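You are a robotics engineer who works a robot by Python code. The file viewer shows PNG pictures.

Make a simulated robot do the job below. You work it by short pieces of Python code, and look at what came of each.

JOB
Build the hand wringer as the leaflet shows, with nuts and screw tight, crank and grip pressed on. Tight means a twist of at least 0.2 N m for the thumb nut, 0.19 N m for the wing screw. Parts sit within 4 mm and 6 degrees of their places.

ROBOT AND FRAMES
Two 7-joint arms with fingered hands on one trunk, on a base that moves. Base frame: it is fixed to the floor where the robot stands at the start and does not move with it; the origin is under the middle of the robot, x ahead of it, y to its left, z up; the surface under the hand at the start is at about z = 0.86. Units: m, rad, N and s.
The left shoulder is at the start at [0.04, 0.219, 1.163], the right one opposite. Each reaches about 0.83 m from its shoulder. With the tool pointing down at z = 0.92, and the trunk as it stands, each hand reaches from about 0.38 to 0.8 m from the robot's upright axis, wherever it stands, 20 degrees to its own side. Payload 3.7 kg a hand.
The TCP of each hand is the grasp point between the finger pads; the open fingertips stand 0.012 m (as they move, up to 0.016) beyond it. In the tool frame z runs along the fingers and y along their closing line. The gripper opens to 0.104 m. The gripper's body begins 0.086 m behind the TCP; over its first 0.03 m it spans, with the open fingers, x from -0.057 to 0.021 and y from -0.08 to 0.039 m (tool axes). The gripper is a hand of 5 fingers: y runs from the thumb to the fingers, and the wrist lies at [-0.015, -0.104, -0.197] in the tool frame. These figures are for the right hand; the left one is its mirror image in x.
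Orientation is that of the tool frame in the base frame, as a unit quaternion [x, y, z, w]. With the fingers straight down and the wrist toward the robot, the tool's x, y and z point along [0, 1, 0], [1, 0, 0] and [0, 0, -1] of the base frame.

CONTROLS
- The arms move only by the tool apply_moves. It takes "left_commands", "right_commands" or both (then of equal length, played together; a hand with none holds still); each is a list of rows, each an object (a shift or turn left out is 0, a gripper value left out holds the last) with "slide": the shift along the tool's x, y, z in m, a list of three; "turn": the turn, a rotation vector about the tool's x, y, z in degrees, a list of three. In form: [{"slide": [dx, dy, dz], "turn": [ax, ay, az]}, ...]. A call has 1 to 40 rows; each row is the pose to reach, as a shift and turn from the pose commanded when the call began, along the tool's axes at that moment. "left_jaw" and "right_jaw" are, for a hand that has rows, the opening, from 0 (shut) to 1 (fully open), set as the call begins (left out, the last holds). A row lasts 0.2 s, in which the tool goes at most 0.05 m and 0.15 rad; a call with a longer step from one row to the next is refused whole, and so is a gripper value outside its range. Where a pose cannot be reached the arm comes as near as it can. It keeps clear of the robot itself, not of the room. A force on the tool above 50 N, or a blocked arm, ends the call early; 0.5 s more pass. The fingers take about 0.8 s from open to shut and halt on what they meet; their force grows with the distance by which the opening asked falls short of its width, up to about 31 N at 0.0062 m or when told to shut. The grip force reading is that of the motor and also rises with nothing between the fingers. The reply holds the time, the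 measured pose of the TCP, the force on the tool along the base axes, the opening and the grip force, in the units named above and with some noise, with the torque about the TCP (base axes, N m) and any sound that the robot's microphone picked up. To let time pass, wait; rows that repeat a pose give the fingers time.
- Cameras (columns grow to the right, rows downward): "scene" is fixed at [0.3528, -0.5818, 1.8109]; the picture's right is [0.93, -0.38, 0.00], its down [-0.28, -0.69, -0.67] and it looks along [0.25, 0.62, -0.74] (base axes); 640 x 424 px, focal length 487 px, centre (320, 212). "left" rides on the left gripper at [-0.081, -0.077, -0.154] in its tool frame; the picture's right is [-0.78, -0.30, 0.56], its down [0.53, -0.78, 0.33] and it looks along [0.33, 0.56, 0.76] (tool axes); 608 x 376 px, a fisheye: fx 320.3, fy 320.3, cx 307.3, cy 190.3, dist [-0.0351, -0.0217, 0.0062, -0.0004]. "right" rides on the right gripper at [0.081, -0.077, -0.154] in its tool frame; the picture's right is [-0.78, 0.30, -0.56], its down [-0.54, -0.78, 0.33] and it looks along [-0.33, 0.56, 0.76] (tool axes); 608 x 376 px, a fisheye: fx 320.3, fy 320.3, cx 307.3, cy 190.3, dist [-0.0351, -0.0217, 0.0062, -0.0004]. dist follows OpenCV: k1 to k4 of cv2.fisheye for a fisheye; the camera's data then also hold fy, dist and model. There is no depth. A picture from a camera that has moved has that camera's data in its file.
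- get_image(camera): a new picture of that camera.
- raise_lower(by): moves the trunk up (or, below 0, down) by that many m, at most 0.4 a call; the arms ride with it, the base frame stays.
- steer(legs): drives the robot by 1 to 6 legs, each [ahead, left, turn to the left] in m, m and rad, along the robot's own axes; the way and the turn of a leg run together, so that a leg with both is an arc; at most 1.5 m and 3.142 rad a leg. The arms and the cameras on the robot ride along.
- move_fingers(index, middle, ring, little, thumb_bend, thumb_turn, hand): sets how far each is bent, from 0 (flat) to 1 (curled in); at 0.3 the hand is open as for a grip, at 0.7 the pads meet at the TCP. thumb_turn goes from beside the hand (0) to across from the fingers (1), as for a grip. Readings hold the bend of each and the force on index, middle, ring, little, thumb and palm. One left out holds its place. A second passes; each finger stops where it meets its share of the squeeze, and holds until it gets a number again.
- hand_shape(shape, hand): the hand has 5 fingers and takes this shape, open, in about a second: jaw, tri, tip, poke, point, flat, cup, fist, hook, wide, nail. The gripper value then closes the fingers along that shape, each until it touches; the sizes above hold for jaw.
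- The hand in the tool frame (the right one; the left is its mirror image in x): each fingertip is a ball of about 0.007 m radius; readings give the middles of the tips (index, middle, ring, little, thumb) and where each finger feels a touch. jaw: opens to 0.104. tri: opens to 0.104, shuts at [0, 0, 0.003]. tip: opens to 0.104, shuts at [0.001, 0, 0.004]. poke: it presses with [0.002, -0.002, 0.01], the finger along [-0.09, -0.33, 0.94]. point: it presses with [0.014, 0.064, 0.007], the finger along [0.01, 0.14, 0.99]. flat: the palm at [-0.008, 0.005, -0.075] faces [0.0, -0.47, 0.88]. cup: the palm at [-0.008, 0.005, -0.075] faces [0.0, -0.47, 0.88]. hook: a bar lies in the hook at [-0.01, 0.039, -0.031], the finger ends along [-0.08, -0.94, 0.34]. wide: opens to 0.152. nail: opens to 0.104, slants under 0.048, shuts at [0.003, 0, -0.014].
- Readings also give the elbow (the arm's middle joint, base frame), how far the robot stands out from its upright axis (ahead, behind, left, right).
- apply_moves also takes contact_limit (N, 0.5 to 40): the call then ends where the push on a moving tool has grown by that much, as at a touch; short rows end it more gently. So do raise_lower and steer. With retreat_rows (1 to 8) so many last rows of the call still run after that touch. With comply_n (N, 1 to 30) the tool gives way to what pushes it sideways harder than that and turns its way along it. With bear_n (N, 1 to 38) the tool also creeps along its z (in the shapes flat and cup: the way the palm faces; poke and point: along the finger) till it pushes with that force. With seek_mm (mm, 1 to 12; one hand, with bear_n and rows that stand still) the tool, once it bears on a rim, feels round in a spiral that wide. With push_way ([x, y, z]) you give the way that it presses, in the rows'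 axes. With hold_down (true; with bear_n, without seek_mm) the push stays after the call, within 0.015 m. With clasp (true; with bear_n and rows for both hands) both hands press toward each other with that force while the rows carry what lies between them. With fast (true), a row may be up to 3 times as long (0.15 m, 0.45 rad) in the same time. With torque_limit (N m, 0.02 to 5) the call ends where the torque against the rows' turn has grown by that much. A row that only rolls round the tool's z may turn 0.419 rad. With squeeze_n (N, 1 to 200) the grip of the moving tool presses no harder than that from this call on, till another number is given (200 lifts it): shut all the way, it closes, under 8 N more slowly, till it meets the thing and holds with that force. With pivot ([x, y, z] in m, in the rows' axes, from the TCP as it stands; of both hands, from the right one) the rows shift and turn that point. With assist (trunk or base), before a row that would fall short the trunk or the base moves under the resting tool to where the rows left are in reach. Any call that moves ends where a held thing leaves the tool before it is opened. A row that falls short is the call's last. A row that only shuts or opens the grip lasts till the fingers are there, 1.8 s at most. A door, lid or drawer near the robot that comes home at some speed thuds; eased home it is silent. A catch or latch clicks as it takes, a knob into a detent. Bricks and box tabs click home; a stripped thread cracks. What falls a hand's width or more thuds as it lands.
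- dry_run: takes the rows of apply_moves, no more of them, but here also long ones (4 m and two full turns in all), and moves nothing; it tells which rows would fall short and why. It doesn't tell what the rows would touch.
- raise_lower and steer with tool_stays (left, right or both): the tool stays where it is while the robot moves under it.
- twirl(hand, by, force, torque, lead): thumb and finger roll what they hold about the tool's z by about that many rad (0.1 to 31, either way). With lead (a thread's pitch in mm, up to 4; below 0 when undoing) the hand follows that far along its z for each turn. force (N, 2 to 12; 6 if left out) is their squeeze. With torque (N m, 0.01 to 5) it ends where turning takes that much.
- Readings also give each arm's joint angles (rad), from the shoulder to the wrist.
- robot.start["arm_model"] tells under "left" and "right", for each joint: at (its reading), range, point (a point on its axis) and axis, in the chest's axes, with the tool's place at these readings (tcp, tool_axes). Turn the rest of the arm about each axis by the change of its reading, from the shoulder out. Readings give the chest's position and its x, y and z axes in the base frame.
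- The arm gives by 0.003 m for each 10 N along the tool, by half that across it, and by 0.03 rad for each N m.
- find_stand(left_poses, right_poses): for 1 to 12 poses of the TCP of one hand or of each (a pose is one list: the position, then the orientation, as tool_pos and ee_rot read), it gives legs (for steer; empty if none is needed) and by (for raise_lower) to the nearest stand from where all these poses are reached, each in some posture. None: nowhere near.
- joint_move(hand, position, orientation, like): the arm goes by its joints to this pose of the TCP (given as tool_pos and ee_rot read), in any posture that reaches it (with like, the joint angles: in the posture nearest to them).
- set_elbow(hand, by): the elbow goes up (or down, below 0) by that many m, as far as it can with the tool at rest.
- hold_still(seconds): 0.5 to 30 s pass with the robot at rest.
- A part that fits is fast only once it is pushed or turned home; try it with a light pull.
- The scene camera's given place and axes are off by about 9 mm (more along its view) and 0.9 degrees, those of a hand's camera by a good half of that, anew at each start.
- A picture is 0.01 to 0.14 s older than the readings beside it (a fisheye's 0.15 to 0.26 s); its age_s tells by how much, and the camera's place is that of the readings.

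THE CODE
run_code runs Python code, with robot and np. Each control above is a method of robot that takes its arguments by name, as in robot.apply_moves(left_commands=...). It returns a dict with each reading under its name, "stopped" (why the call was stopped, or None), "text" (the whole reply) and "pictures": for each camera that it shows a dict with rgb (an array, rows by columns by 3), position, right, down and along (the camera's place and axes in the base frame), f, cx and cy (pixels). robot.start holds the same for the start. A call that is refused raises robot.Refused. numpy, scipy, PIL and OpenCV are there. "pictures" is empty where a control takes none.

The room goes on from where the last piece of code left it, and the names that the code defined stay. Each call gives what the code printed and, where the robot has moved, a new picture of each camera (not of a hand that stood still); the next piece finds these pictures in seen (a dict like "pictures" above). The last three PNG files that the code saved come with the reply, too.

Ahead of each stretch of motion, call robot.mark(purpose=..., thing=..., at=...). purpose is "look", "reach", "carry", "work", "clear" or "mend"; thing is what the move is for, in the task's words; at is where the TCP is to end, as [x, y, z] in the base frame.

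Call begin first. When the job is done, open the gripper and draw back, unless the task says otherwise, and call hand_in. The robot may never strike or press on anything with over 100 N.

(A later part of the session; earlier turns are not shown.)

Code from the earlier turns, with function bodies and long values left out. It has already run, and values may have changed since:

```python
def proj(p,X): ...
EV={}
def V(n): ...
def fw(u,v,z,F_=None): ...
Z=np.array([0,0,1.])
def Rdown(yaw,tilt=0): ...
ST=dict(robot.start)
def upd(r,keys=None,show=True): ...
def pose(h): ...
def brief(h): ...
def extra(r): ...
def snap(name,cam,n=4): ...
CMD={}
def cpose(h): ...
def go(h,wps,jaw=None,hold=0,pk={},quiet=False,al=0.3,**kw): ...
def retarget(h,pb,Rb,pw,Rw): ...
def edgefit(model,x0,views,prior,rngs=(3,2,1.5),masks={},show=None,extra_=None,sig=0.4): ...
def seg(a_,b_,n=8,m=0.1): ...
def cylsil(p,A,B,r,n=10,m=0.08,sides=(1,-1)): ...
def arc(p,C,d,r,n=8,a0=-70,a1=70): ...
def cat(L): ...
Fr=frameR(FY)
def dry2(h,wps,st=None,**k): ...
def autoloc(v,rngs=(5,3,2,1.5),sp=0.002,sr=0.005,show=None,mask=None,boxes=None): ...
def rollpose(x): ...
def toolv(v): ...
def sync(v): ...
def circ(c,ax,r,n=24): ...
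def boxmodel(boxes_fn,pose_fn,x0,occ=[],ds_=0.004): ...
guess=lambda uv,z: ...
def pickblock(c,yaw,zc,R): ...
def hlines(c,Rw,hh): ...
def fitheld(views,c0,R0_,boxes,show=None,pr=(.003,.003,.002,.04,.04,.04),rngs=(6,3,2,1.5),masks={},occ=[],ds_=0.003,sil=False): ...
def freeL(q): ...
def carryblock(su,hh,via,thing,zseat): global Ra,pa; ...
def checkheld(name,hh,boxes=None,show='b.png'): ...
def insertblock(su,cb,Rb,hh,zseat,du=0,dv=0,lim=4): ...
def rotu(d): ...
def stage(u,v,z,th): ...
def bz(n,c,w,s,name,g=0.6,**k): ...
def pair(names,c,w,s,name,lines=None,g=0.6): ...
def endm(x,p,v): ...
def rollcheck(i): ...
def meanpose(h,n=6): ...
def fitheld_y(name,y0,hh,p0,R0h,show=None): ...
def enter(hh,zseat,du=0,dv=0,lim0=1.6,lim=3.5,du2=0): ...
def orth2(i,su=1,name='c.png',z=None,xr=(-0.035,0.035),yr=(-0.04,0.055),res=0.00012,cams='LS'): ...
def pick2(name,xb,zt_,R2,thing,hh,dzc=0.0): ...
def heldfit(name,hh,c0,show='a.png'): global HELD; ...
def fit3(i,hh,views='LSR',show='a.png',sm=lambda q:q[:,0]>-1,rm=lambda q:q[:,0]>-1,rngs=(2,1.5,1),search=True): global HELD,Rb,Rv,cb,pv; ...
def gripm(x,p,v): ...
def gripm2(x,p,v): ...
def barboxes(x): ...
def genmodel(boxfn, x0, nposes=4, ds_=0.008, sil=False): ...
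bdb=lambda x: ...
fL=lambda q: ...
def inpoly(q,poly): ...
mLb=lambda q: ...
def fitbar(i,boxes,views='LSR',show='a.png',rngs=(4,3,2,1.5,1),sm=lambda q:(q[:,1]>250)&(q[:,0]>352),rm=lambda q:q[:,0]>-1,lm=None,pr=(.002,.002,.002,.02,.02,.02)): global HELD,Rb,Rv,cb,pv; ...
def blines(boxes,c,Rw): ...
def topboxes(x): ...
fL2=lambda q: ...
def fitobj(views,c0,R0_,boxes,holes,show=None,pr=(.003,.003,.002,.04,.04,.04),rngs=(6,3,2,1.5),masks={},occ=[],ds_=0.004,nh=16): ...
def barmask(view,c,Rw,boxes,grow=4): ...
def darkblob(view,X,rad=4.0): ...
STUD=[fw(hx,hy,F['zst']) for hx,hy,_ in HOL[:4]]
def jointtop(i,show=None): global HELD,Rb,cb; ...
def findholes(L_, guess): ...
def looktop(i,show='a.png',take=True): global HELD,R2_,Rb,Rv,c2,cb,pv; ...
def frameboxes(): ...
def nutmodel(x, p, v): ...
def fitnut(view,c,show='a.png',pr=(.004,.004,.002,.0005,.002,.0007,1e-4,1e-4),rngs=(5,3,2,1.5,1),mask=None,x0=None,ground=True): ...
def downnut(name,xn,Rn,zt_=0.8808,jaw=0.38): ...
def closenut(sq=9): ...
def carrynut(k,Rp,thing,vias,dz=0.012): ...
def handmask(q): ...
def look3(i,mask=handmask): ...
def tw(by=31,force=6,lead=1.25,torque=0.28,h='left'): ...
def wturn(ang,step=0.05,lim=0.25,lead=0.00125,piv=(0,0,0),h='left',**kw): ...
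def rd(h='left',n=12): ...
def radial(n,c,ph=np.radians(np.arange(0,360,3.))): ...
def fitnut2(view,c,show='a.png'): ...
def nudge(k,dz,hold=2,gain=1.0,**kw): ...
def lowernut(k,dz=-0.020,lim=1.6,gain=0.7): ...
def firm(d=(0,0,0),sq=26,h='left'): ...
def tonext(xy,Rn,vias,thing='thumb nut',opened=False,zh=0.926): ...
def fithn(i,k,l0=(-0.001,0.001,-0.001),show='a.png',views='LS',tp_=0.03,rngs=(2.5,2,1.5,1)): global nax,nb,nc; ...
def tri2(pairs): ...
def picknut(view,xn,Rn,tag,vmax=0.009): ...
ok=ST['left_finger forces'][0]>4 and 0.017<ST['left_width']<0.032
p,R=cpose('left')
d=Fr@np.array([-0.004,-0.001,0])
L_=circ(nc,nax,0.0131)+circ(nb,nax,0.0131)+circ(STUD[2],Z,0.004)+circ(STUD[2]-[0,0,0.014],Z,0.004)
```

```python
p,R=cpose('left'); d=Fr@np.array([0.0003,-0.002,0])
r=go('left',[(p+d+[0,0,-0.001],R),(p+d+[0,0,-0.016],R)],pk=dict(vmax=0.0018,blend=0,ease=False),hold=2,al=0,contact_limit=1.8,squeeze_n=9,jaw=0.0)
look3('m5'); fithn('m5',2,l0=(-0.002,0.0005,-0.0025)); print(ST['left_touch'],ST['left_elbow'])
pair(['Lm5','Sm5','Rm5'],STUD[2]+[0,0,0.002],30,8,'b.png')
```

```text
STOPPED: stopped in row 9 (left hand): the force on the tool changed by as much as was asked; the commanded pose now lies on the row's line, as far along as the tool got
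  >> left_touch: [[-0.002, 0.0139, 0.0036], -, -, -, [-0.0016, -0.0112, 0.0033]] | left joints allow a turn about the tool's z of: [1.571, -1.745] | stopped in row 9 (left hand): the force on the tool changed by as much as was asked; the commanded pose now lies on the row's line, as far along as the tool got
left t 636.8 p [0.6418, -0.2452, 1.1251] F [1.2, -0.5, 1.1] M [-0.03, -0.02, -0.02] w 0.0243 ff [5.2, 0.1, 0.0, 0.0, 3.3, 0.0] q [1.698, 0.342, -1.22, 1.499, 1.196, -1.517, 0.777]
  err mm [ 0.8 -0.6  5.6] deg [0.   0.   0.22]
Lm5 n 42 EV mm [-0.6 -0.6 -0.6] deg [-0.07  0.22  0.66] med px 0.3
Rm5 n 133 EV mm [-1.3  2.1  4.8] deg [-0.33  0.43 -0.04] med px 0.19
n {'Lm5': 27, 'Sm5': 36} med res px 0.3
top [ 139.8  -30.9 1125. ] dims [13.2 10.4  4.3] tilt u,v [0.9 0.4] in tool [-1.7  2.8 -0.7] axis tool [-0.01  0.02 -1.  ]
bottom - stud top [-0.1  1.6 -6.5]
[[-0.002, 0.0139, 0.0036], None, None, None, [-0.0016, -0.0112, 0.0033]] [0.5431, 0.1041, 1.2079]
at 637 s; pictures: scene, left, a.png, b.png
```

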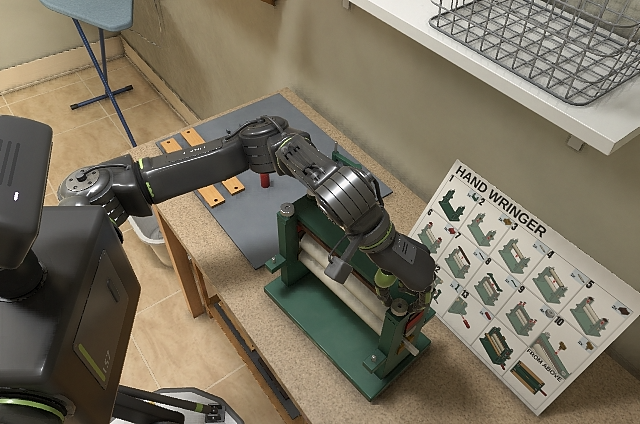

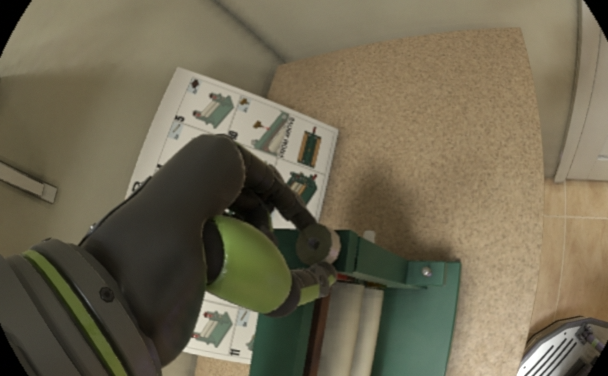

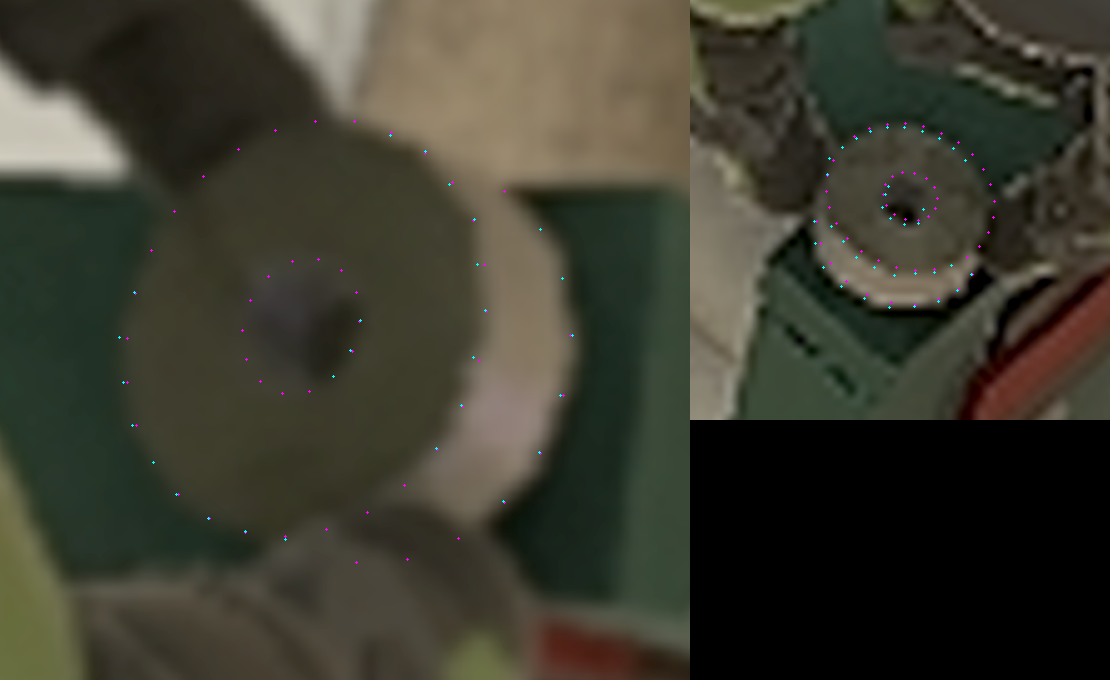

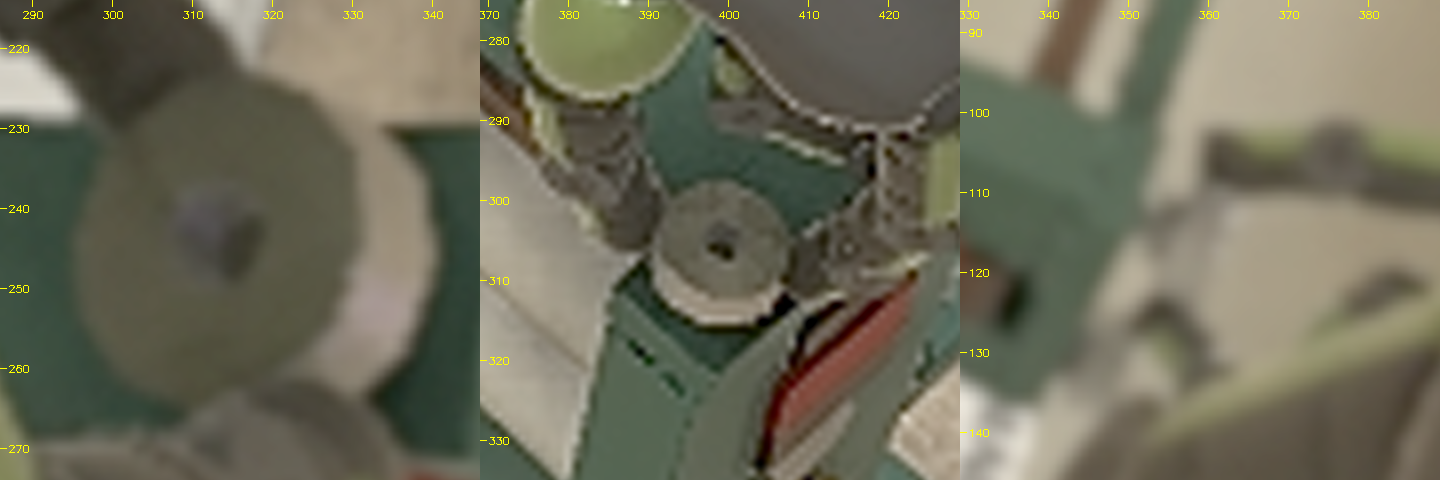

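```python
robot.mark(purpose='work',thing='thumb nut',at=[0.643,-0.247,1.12])
p,R=cpose('left')
r=go('left',[(p+R@np.array([-0.0015,0.003,0.0022]),R)],hold=1,al=0,jaw=0.3)
r=upd(robot.twirl(hand='left',by=15.5,force=8,lead=1.25)); CMD.clear(); extra(r); brief('left')
look3('m6'); fithn('m6',2,l0=(0.0,0,0.0)); print(ST['left_fingertips'][0],ST['left_fingertips'][4])
pair(['Lm6','Sm6','Rm6'],STUD[2]+[0,0,0.002],30,8,'b.png')
```

```text
>> left_touch: [-, -, -, -, [-0.0018, -0.0152, 0.0036]] | left joints allow a turn about the tool's z of: [1.571, -1.745]
left t 637.6 p [0.6431, -0.2475, 1.1222] F [0.0, 0.9, 0.7] M [0.02, -0.01, 0.0] w 0.0301 ff [0.0, 0.1, 0.1, 0.0, 0.9, 0.0] q [1.695, 0.333, -1.223, 1.485, 1.192, -1.51, 0.771]
  err mm [-0.1  0.8 -0.7] deg [0.1  0.05 0.  ]
  >> left_mean force: [0.06, 0.61, 0.09] | right_mean force: [-0.01, -0.02, -0.14] | fingers rolled: 15.516 | strokes: 27
left t 694.2 p [0.6429, -0.2481, 1.1201] F [-1.1, 0.8, 0.6] M [0.01, 0.01, 0.02] w 0.0328 ff [0.1, 0.0, 0.1, 0.1, 0.0, 0.1] q [1.691, 0.333, -1.223, 1.491, 1.189, -1.508, 0.777]
Lm6 n 40 EV mm [-0.8  0.3 -0.4] deg [0.   0.1  0.27] med px 0.19
Rm6 n 130 EV mm [-4.1  0.3  0.9] deg [-0.13  0.17 -0.15] med px 0.19
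n {'Lm6': 38, 'Sm6': 46} med res px 0.18
top [ 139.6  -31.7 1121.2] dims [13.2 10.4  4.5] tilt u,v [ 1.  -0.4] in tool [ 0.6 -0.1 -0.7] axis tool [-0.02  0.01 -1.  ]
bottom - stud top [ -0.4   1.  -10.3]
[-0.0003, 0.021, 0.0037] [0.0016, -0.0248, 0.0025]
at 694 s; pictures: scene, left, a.png, b.png
```

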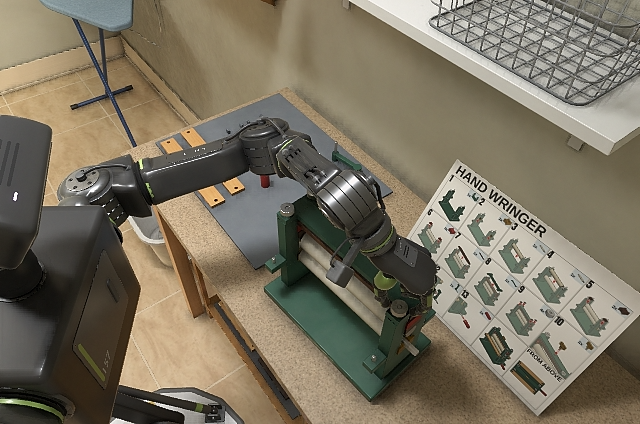

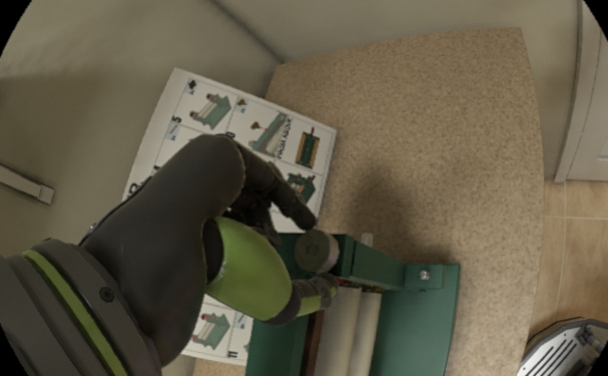

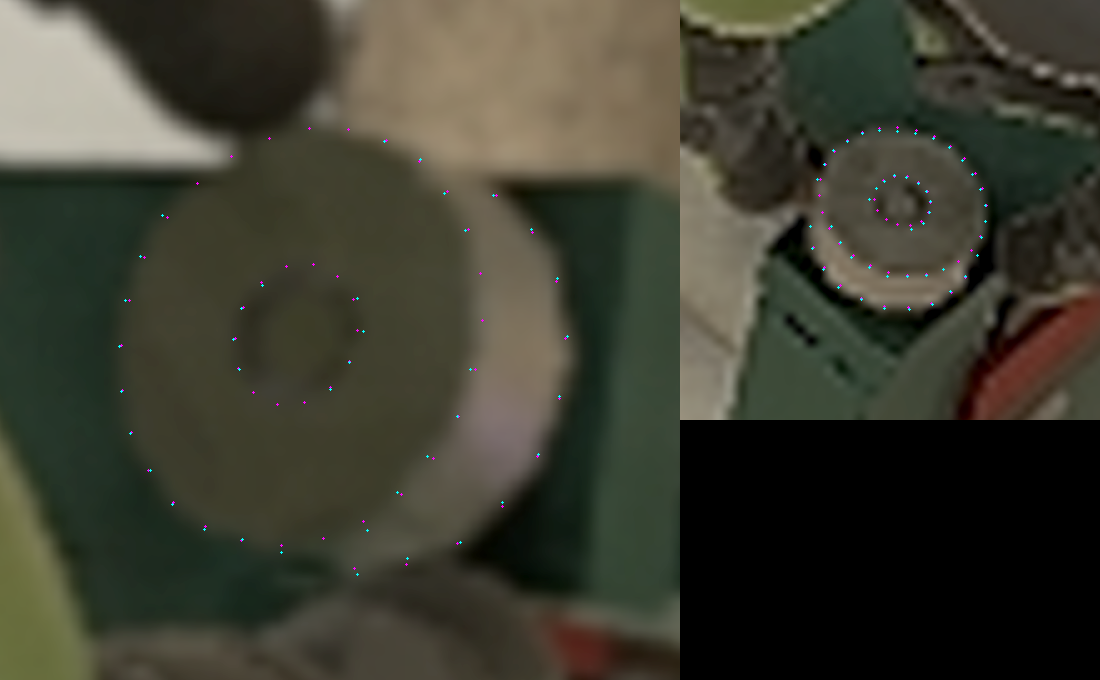

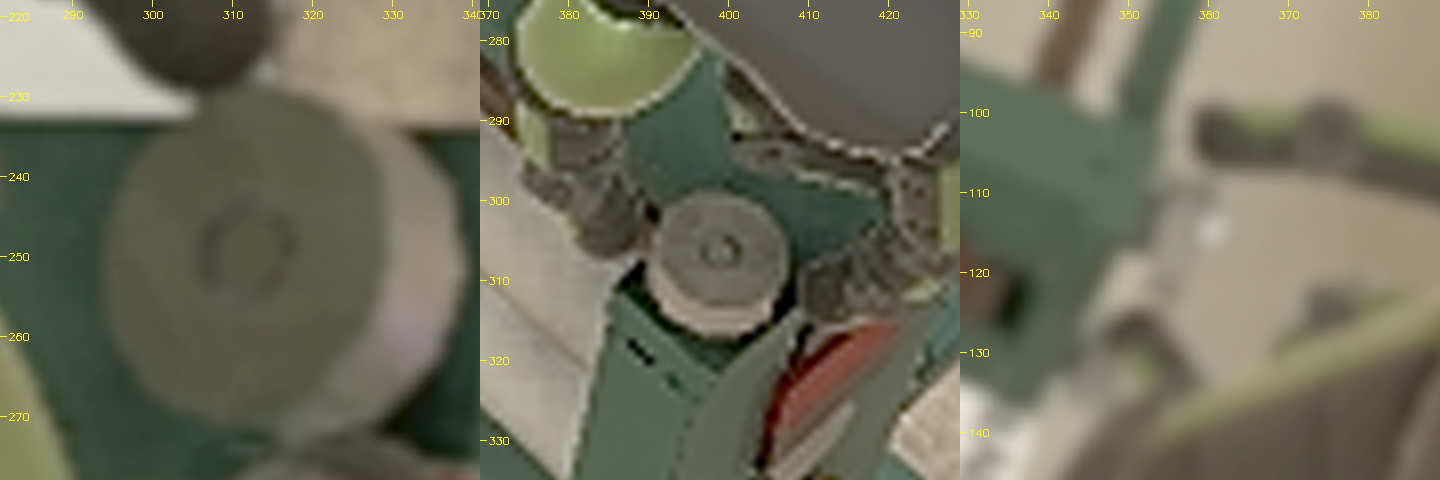

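```python
p,R=cpose('left'); cn=p+R@np.array([0.0006,-0.0001,0])
r=go('left',[(p+[0,0,0.023],Rdown(-32))],pk=dict(vmax=0.008,blend=0,ease=False),jaw=0.4,al=0,quiet=True)
r=upd(robot.hand_shape(shape='tri',hand='left')); CMD.clear()
Rn=Rdown(-15); g_=np.array([cn[0],cn[1],1.120])-0.0005*Rn[:,0]
r=go('left',[(g_+[0,0,0.019],Rdown(-20)),(g_,Rn)],pk=dict(vmax=0.006,wmax=0.08,blend=0),jaw=0.36,hold=2,al=0,contact_limit=3)
look3('m7'); fithn('m7',2,l0=(0.0005,0.0,-0.0015)); print(ST['left_fingertips'],ST['left_elbow'])
```

```text
>> left joints allow a turn about the tool's z of: [1.745, -1.571]
  >> left_mean force: [0.34, -0.22, 0.19] | right_mean force: [-0.34, -0.51, 0.26] | left joints allow a turn about the tool's z of: [2.094, -1.396]
left t 698.5 p [0.6429, -0.2508, 1.1192] F [1.1, 0.4, -1.1] M [-0.01, 0.0, 0.01] w 0.0371 ff [0.2, 0.0, 0.1, 0.0, 0.1, 0.0] q [1.738, 0.232, -1.286, 1.457, 1.061, -1.723, 1.211]
  err mm [-0.2 -2.7 -0.8] deg [-0.02 -0.16  0.21]
Lm7 n 44 EV mm [ 0.3 -1.3 -0.7] deg [0.08 0.36 0.13] med px 0.15
Rm7 n 125 EV mm [-3.2  0.6  0.4] deg [-0.09  0.09 -0.09] med px 0.18
n {'Lm7': 44, 'Sm7': 44} med res px 0.16
top [ 140.6  -33.3 1123.7] dims [13.1 10.1  4.3] tilt u,v [0.3 0.2] in tool [ 0.8 -0.7 -3.3] axis tool [ 0.  0. -1.]
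bottom - stud top [ 0.7 -0.7 -7.5]
[[-0.0095, 0.0259, 0.0034], [0.0093, 0.0256, 0.0035], [0.0247, -0.0075, -0.055], [0.0357, -0.0093, -0.0613], [-0.0001, -0.0267, 0.0022]] [0.5379, 0.0702, 1.2191]
at 699 s; pictures: scene, left, a.png
```

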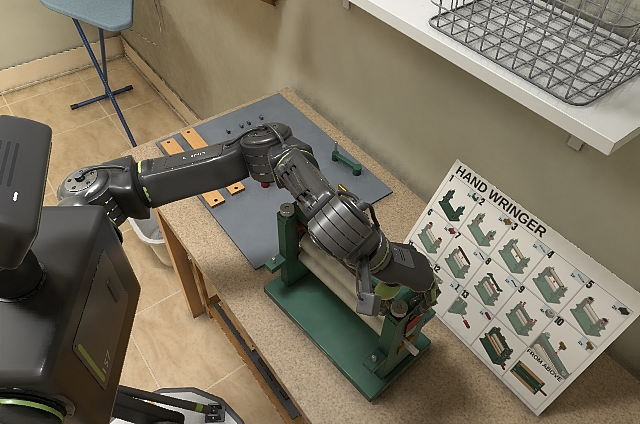

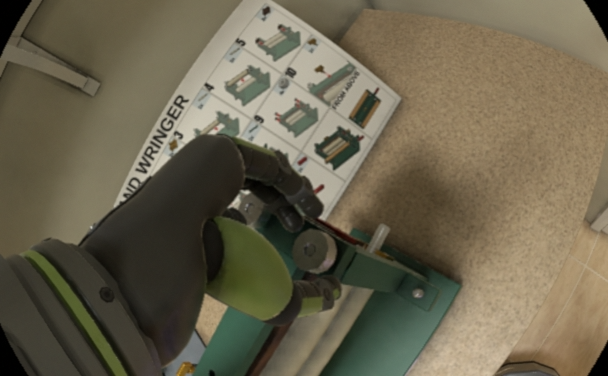

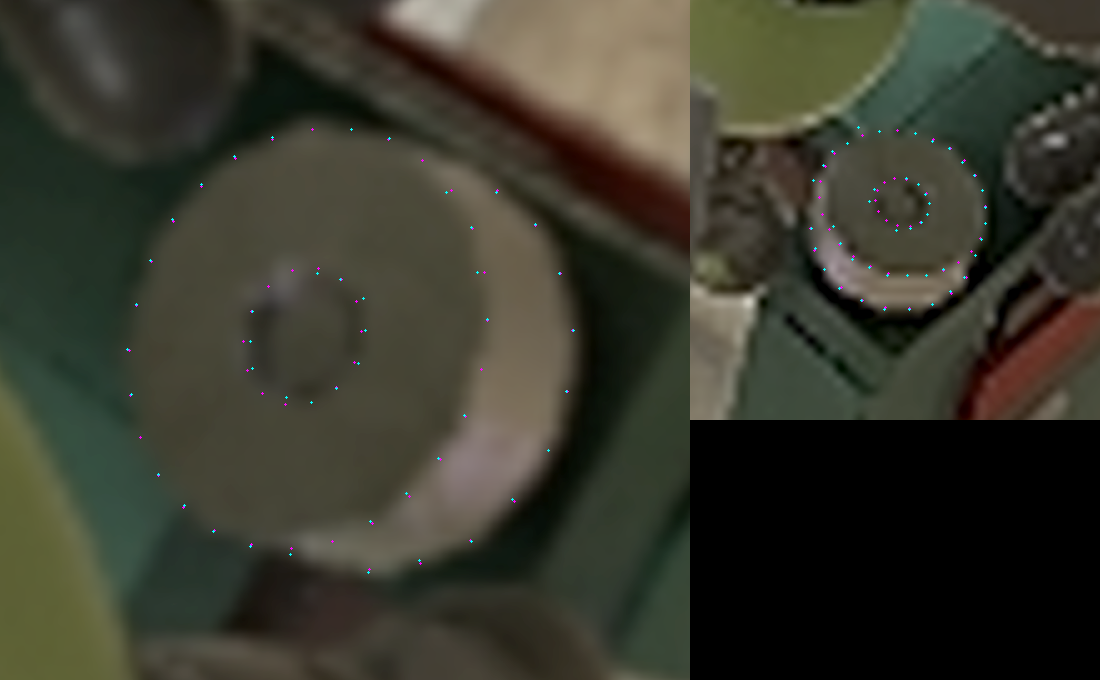

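```python
def firm(d=(0,0,0),sq=26,h='left',n=11):
    p,R=cpose(h)
    r=go(h,[(p+R@np.array(d),R)],jaw=0.0,hold=n,al=0,squeeze_n=sq)
    for _ in range(3):
        ff=ST[h+'_finger forces']
        if max(ff[0],ff[4])>0.8*sq: break
        r=upd(robot.hold_still(seconds=0.5)); brief(h)
    print('F tool',np.round(R.T@np.array(ST[h+'_mean force']),1),ST[h+'_touch']); return r
firm((0.0008,0.0,0.0),sq=28); M0=float(ST['left_moment'][2]); print(ST['left_fingertips'])
if np.linalg.norm(ST['left_contact_force'][:2])<5:
    r=wturn(1.8,step=0.06,lim=float(np.clip(0.27-M0,0.15,0.32))); print(ST['left_fingertips'],ST['left_elbow'])
```

```text
>> left_mean force: [-2.48, -0.12, 0.09] | left_touch: [[-0.0071, 0.0114, 0.0029], [0.0084, 0.0113, 0.0045], -, -, [-0.0006, -0.0131, 0.0032]] | right_mean force: [-0.04, 0.12, 0.12] | left joints allow a turn about the tool's z of: [2.094, -1.396]
left t 701.9 p [0.6408, -0.2487, 1.1206] F [-2.6, 0.5, 0.0] M [0.02, 0.0, -0.03] w 0.0156 ff [11.6, 13.1, 0.0, 0.0, 27.6, 0.0] q [1.737, 0.236, -1.285, 1.466, 1.061, -1.721, 1.213]
  err mm [-2.5 -1.4  0.6] deg [-0.02 -0.16  0.21]
F tool [-0.8 -2.4 -0.1] [[-0.0071, 0.0114, 0.0029], [0.0084, 0.0113, 0.0045], None, None, [-0.0006, -0.0131, 0.0032]]
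[[-0.0087, 0.0142, 0.003], [0.0109, 0.0151, 0.0034], [0.025, -0.0053, -0.0647], [0.0372, -0.0063, -0.0699], [0.0016, -0.0181, 0.0023]]
STOPPED: stopped in row 11 (left hand): the torque grew by the amount asked; the commanded pose is now the measured one
  >> left_touch: [[-0.0077, 0.0109, 0.0035], [0.0068, 0.0102, 0.0038], -, -, [-0.002, -0.0125, 0.0031]] | left joints allow a turn about the tool's z of: [1.571, -1.92] | stopped in row 11 (left hand): the torque grew by the amount asked; the commanded pose is now the measured one
left t 705.6 p [0.6433, -0.2486, 1.1195] F [-2.0, 0.8, -0.7] M [-0.02, -0.01, 0.35] w 0.015 ff [12.7, 18.6, 0.1, 0.0, 32.0, 0.0] q [1.679, 0.349, -1.203, 1.485, 1.227, -1.473, 0.66]
turned 0.539 Mz tool -0.35
[[-0.0095, 0.014, 0.0034], [0.0099, 0.0132, 0.0045], [0.0248, -0.0042, -0.066], [0.0372, -0.0063, -0.0699], [-0.0031, -0.0186, 0.0034]] [0.5475, 0.1083, 1.2029]
at 706 s; pictures: scene, left
```

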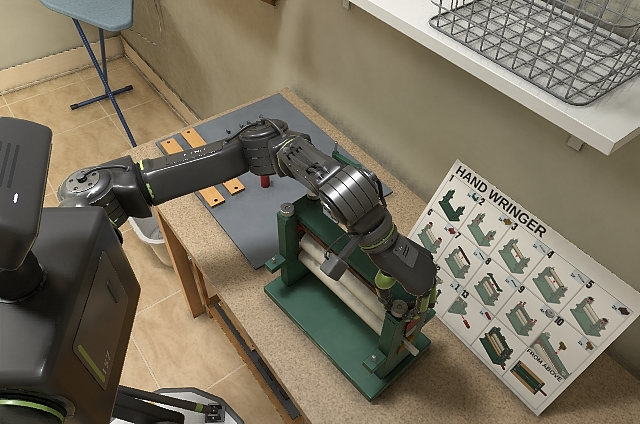

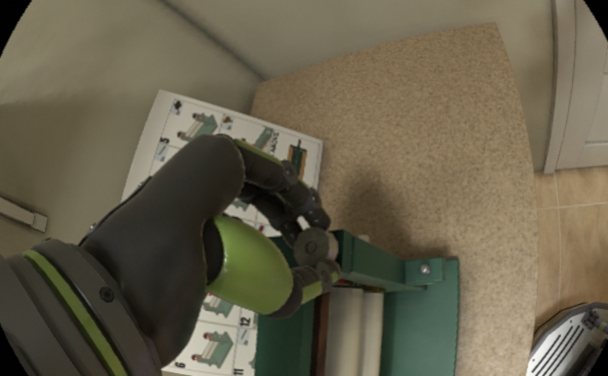

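```python
robot.mark(purpose='clear',thing='thumb nut',at=[0.643,-0.248,1.165])
CMD.clear(); p,R=pose('left')
r=go('left',[(p+[0,0,0.002],R)],jaw=0.40,hold=1,al=0,squeeze_n=14,quiet=True)
Rn=Rdown(14.8); WS=np.array([0.7612,0.1924,0.9225])
wps=[(p+[0,0.002,0.045],R),(np.array([0.675,0.05,1.18]),Rdown(-15)),(np.array([0.74,0.175,1.09]),Rdown(10)),(WS+[-0.003,0,0.075],Rn),(WS+[-0.003,0,0.04],Rn)]
d=dry2('left',wps+[(WS,Rn)],blend=0.03,vmax=0.04); print(d)
if 'every' in d:
    robot.mark(purpose='reach',thing='wing screw',at=[float(t) for t in WS])
    r=go('left',wps,pk=dict(blend=0.03,vmax=0.04),hold=2,jaw=0.30)
    snap('Ln1','left'); EV.pop('Ln1',None); snap('Sn1','scene',6); EV['Sn1']=EV['Sf1'].copy()
    bz('Ln1',WS-[0,0,0.01],50,8,'a.png',g=0.7); print(ST['left_fingertips'])
    snap('Rn1','right',6); EV['Rn1']=EV['Rb11'].copy(); autoloc('Rn1')
    pair(['Sn1','Rn1'],fw(0.14,0,1.11),45,8,'b.png')
```

```text
>> left joints allow a turn about the tool's z of: [1.571, -1.92]
every row is in reach
  >> left_mean force: [0.16, -0.06, -0.15] | right_mean force: [0.07, 0.15, -0.15] | left joints allow a turn about the tool's z of: [2.269, -2.269]
left t 711.4 p [0.7629, 0.1931, 0.9625] F [0.5, 0.0, -0.7] M [0.0, 0.03, 0.0] w 0.0317 ff [0.0, 0.0, 0.1, 0.0, 0.0, 0.0] q [1.319, 1.288, -1.262, 1.716, 0.953, -1.316, 1.07]
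  err mm [4.7 0.7 0. ] deg [ 0.07  0.09 -0.58]
[[-0.009, 0.0229, 0.0042], [0.0096, 0.021, 0.0045], [0.0238, -0.0073, -0.0548], [0.0359, -0.0083, -0.0626], [-0.0003, -0.0228, 0.0032]]
Rn1 n 132 EV mm [-1.9  1.   1.3] deg [-0.05  0.04  0.01] med px 0.21
at 711 s; pictures: scene, left, a.png, b.png
```

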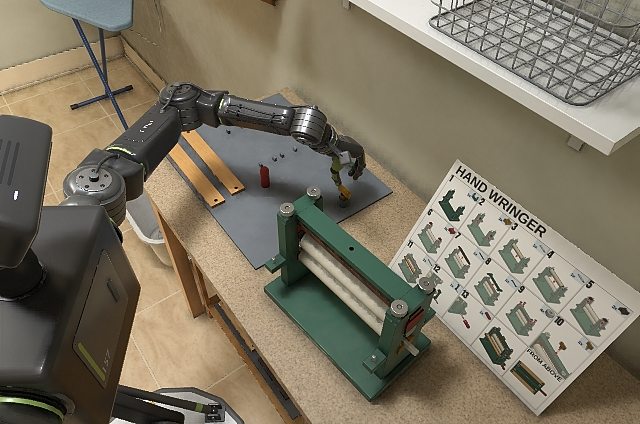

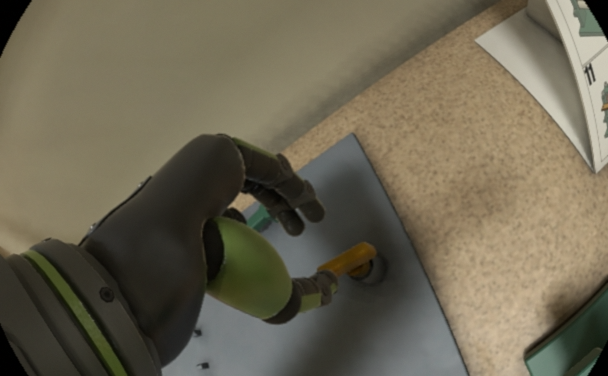

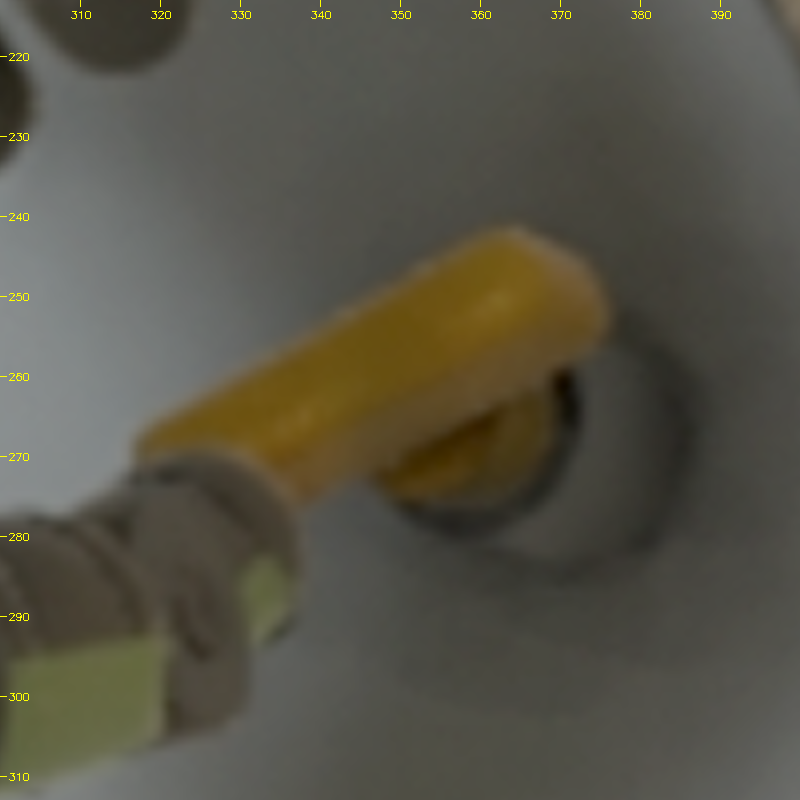

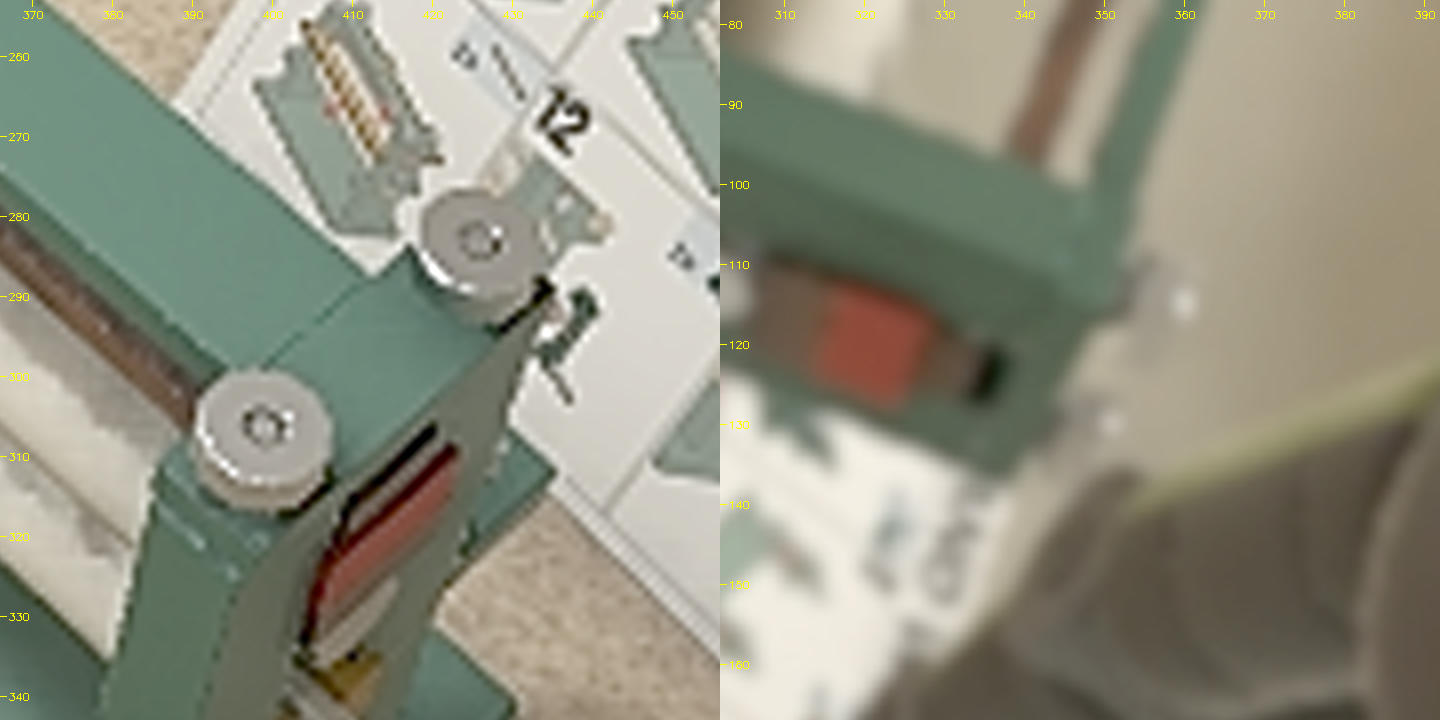

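```python
from scipy.spatial import ConvexHull
HC={}
def rbox(p,v,c,Rb,half,r,n=(10,3,4),key=''):
    sg=np.array([[i,j,k] for i in(-1,1) for j in(-1,1) for k in(-1,1)]); P_=c+(sg*(np.array(half)-r))@Rb.T
    if (v,key) not in HC:
        w=c-p['position']; w/=np.linalg.norm(w); e1=np.cross(w,[0.1,0.2,1]); e1/=np.linalg.norm(e1); e2=np.cross(w,e1); D=P_-p['position']; uv=np.stack([D@e1,D@e2],1)/(D@w)[:,None]
        HC[(v,key)]=ConvexHull(uv).vertices
    hv=HC[(v,key)]; L=[]
    for a_,b_ in zip(hv,np.roll(hv,-1)):
        A,B=P_[a_],P_[b_]; nn=np.cross(B-A,A-p['position']); nn/=np.linalg.norm(nn)
        if nn@(A-c)<0: nn=-nn
        ax=int(np.argmax(np.abs(sg[a_]-sg[b_]))); L.append(seg(A+r*nn,B+r*nn,n[ax],0.03))
    return L
def wsR(yaw,tx,ty):
    ax=np.array([tx,ty,1.]); ax/=np.linalg.norm(ax); e=np.array([np.cos(yaw),np.sin(yaw),0]); e=e-ax*(e@ax); e/=np.linalg.norm(e); return np.stack([e,np.cross(ax,e),ax],1)
def wingmodel(x,p,v):  # cx,cy,ztop,yaw,L,T,H,r,rc,zc1,zc2
    Rb=wsR(x[3],0,0); top=np.array(x[:3]); L=rbox(p,v,top-Rb[:,2]*x[6]/2,Rb,[x[4]/2,x[5]/2,x[6]/2],x[7])
    if v[:2] in('Lk','Lj') or v=='Lm2':
        L+=cylsil(p,top-Rb[:,2]*(x[9]+0.003),top-Rb[:,2]*x[10],x[8],3)+[arc(p,top-Rb[:,2]*x[10],Rb[:,2],x[8],8)]
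    return cat(L)
HC.clear()
x0=[0.7612,0.1924,0.928,np.radians(104.8),0.041,0.009,0.018,0.003,0.0085,0.022,0.032]
xw=edgefit(wingmodel,x0,['Lk1','Lk2','Lm1','Lm2','Lj2','Sm1'],(.003,.003,.003,.05,.003,.002,.003,.001,.001,.0005,.003),rngs=(4,3,2,1.5),show='a.png')
print(np.round(xw*1000,1),np.degrees(xw[3]))
```

```text
n {'Lk1': 34, 'Lk2': 21, 'Lm1': 15, 'Lm2': 36, 'Lj2': 38, 'Sm1': 19} med res px 0.28
[ 761.4  192.6  928.1 1809.6   40.     7.4   18.6    1.3    7.7   22.    31.4] 103.68013687547484
at 711 s; pictures: a.png
```

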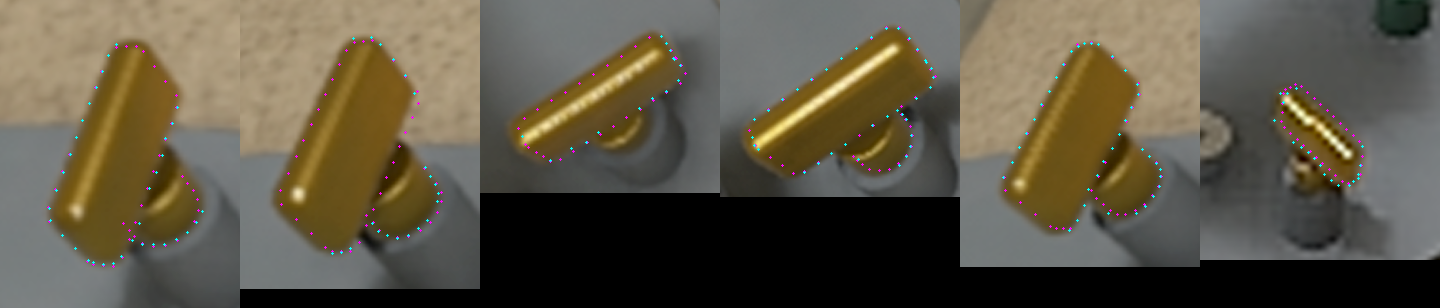

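```python
WD=[0.041,0.0085,0.0195,0.0025,0.0077,0.022,0.0314]
def fitwing(view,c,yaw,show='a.png',mask=None):
    HC.clear(); pv,Rv=toolv(view); tp=[pv+Rv@np.array(ST['left_fingertips'][j]) for j in(0,1,4)]; vv=V(view); qs=proj(vv,np.array(tp))
    mk=lambda q:np.min(np.linalg.norm(q[:,None]-qs[None],axis=2),1)>15
    x=edgefit(wingmodel,[*c,yaw,*WD],[view],(.004,.004,.0003,.05,.0003,.0003,.0003,.0001,.0001,.0001,.0001),rngs=(5,3,2,1.5),show=show,masks={view:mk})
    print(np.round(x[:3]*1000,1),round(np.degrees(x[3]),1),'in tool',np.round(Rv.T@(x[:3]-pv)*1000,1)); return x
x=fitwing('Ln1',[0.7614,0.1926,0.928],np.radians(103.7))
Rn=Rdown(13.7); pv,Rv=toolv('Ln1'); pm=0.5*(pv+pose('left')[0]); g_=np.array([x[0],x[1],0.9228])+0.0003*Rn[:,1]
w=retarget('left',pm,Rv,g_,Rn)
r=go('left',[(w[0]+[0,0,0.02],w[1]),w],pk=dict(vmax=0.008,blend=0),jaw=0.30,al=0,hold=2,contact_limit=3)
snap('Ln2','left'); EV.pop('Ln2',None); x=fitwing('Ln2',x[:3],x[3],show='b.png')
```

```text
n {'Ln1': 25} med res px 0.27
[762.2 191.6 928. ] 104.5 in tool [-0.6 -1.3 34.6]
  >> left_mean force: [-0.1, -0.33, 0.26] | right_mean force: [0.19, 0.51, 0.33] | left joints allow a turn about the tool's z of: [2.269, -2.269]
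left t 713.7 p [0.7599, 0.1913, 0.9222] F [0.0, 0.7, 0.3] M [0.02, 0.0, -0.04] w 0.0317 ff [0.1, 0.0, 0.1, 0.0, 0.1, 0.0] q [1.236, 1.292, -1.29, 1.728, 0.892, -1.229, 1.14]
  err mm [-2.3 -0.7 -0.6] deg [ 0.25 -0.03  0.27]
n {'Ln2': 28} med res px 0.14
[762.1 192.  928.1] 103.8 in tool [ 0.9  2.1 -4.6]
at 714 s; pictures: scene, left, a.png, b.png
```

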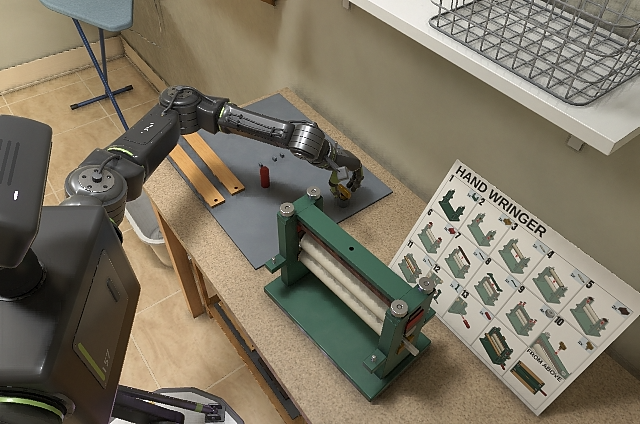

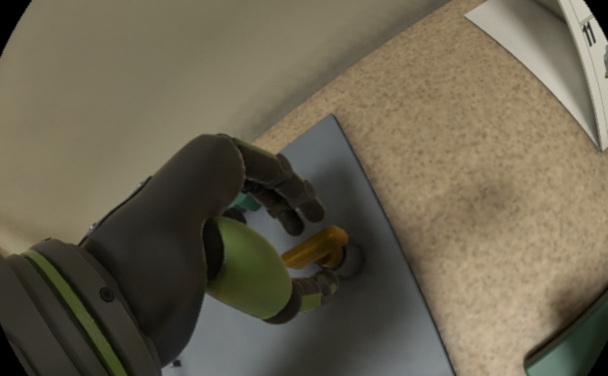

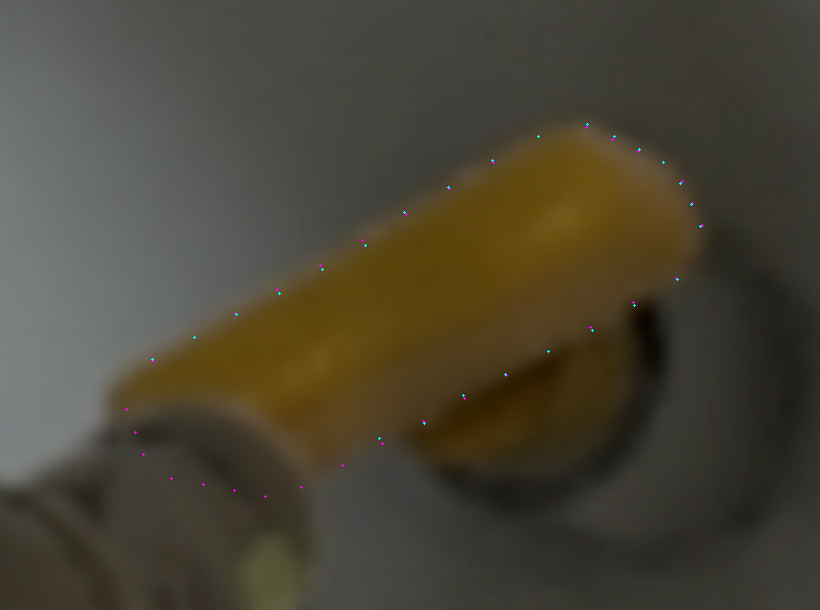

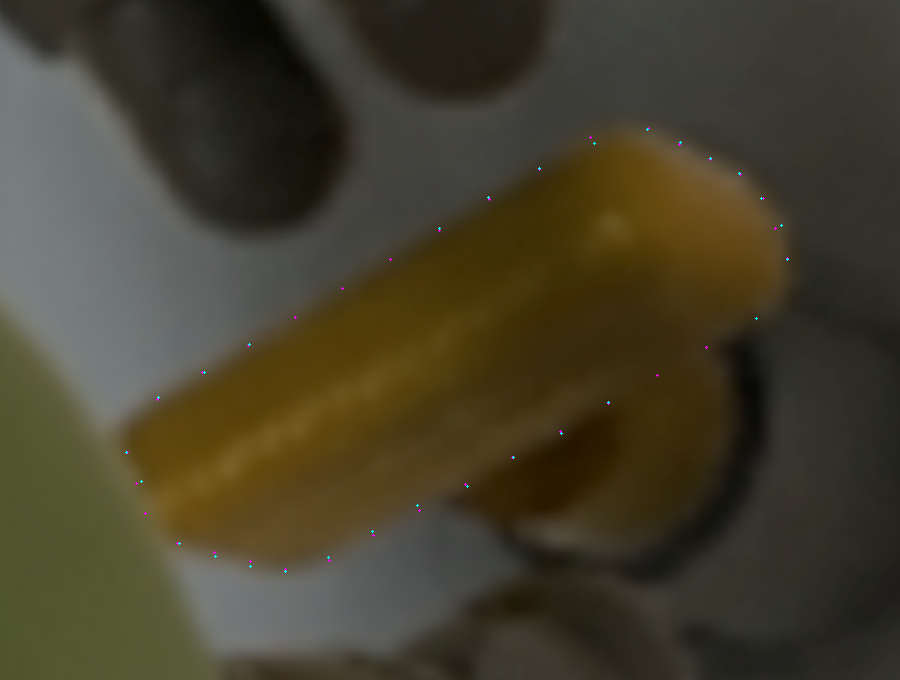

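```python
p,R=cpose('left')
r=go('left',[(p+R@np.array([0.0,0.0012,0.0]),R)],jaw=0.0,hold=6,squeeze_n=14,al=0); print(ST['left_fingertips'])
ok=ST['left_finger forces'][4]>5 and 0.002<ST['left_width']<0.014
if ok:
    robot.mark(purpose='carry',thing='wing screw',at=[0.6253,-0.1046,1.15])
    p,R=cpose('left')
    r=go('left',[(p+[0,0,0.045],R)],pk=dict(vmax=0.005,blend=0),hold=2,al=0,contact_limit=4)
    snap('Ln3','left'); EV.pop('Ln3',None); snap('Sn3','scene',6); EV['Sn3']=EV['Sf1'].copy()
    p,R=pose('left'); pair(['Ln3','Sn3'],p-[0,0,0.02],50,7,'a.png',g=0.6)
```

```text
>> left_mean force: [0.82, -0.1, 0.28] | left_touch: [[-0.0093, 0.0019, 0.0037], [0.0092, 0.0026, 0.0045], -, -, [-0.0003, -0.0072, 0.0014]] | right_mean force: [-0.07, 0.03, 0.05] | left joints allow a turn about the tool's z of: [2.269, -2.269]
left t 715.6 p [0.7615, 0.1901, 0.9225] F [1.8, 0.7, 1.7] M [0.02, -0.03, -0.05] w 0.0058 ff [7.2, 6.8, 0.1, 0.1, 11.9, 0.1] q [1.234, 1.286, -1.29, 1.721, 0.89, -1.225, 1.138]
  err mm [-1.9 -2.2 -0.3] deg [ 0.27 -0.2   0.27]
[[-0.0088, 0.0073, 0.004], [0.0087, 0.0079, 0.0036], [0.0256, -0.0073, -0.0594], [0.0365, -0.0079, -0.066], [-0.0003, -0.0122, 0.0019]]
  >> left_mean force: [-0.02, 0.14, -0.97] | left_touch: [[-0.0091, 0.0024, 0.004], [0.0087, 0.0027, 0.0037], -, -, [-0.0009, -0.0082, 0.0022]] | right_mean force: [-0.42, 0.16, -0.32] | left joints allow a turn about the tool's z of: [2.269, -2.269]
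left t 718.3 p [0.7618, 0.1925, 0.9681] F [0.5, -0.1, -0.1] M [0.01, -0.01, 0.01] w 0.0042 ff [6.9, 5.9, 0.0, 0.0, 12.9, 0.0] q [1.304, 1.295, -1.23, 1.724, 0.963, -1.319, 1.056]
  err mm [-1.6  0.2  0.3] deg [-0.27  0.23 -0.15]
at 718 s; pictures: scene, left, a.png
```

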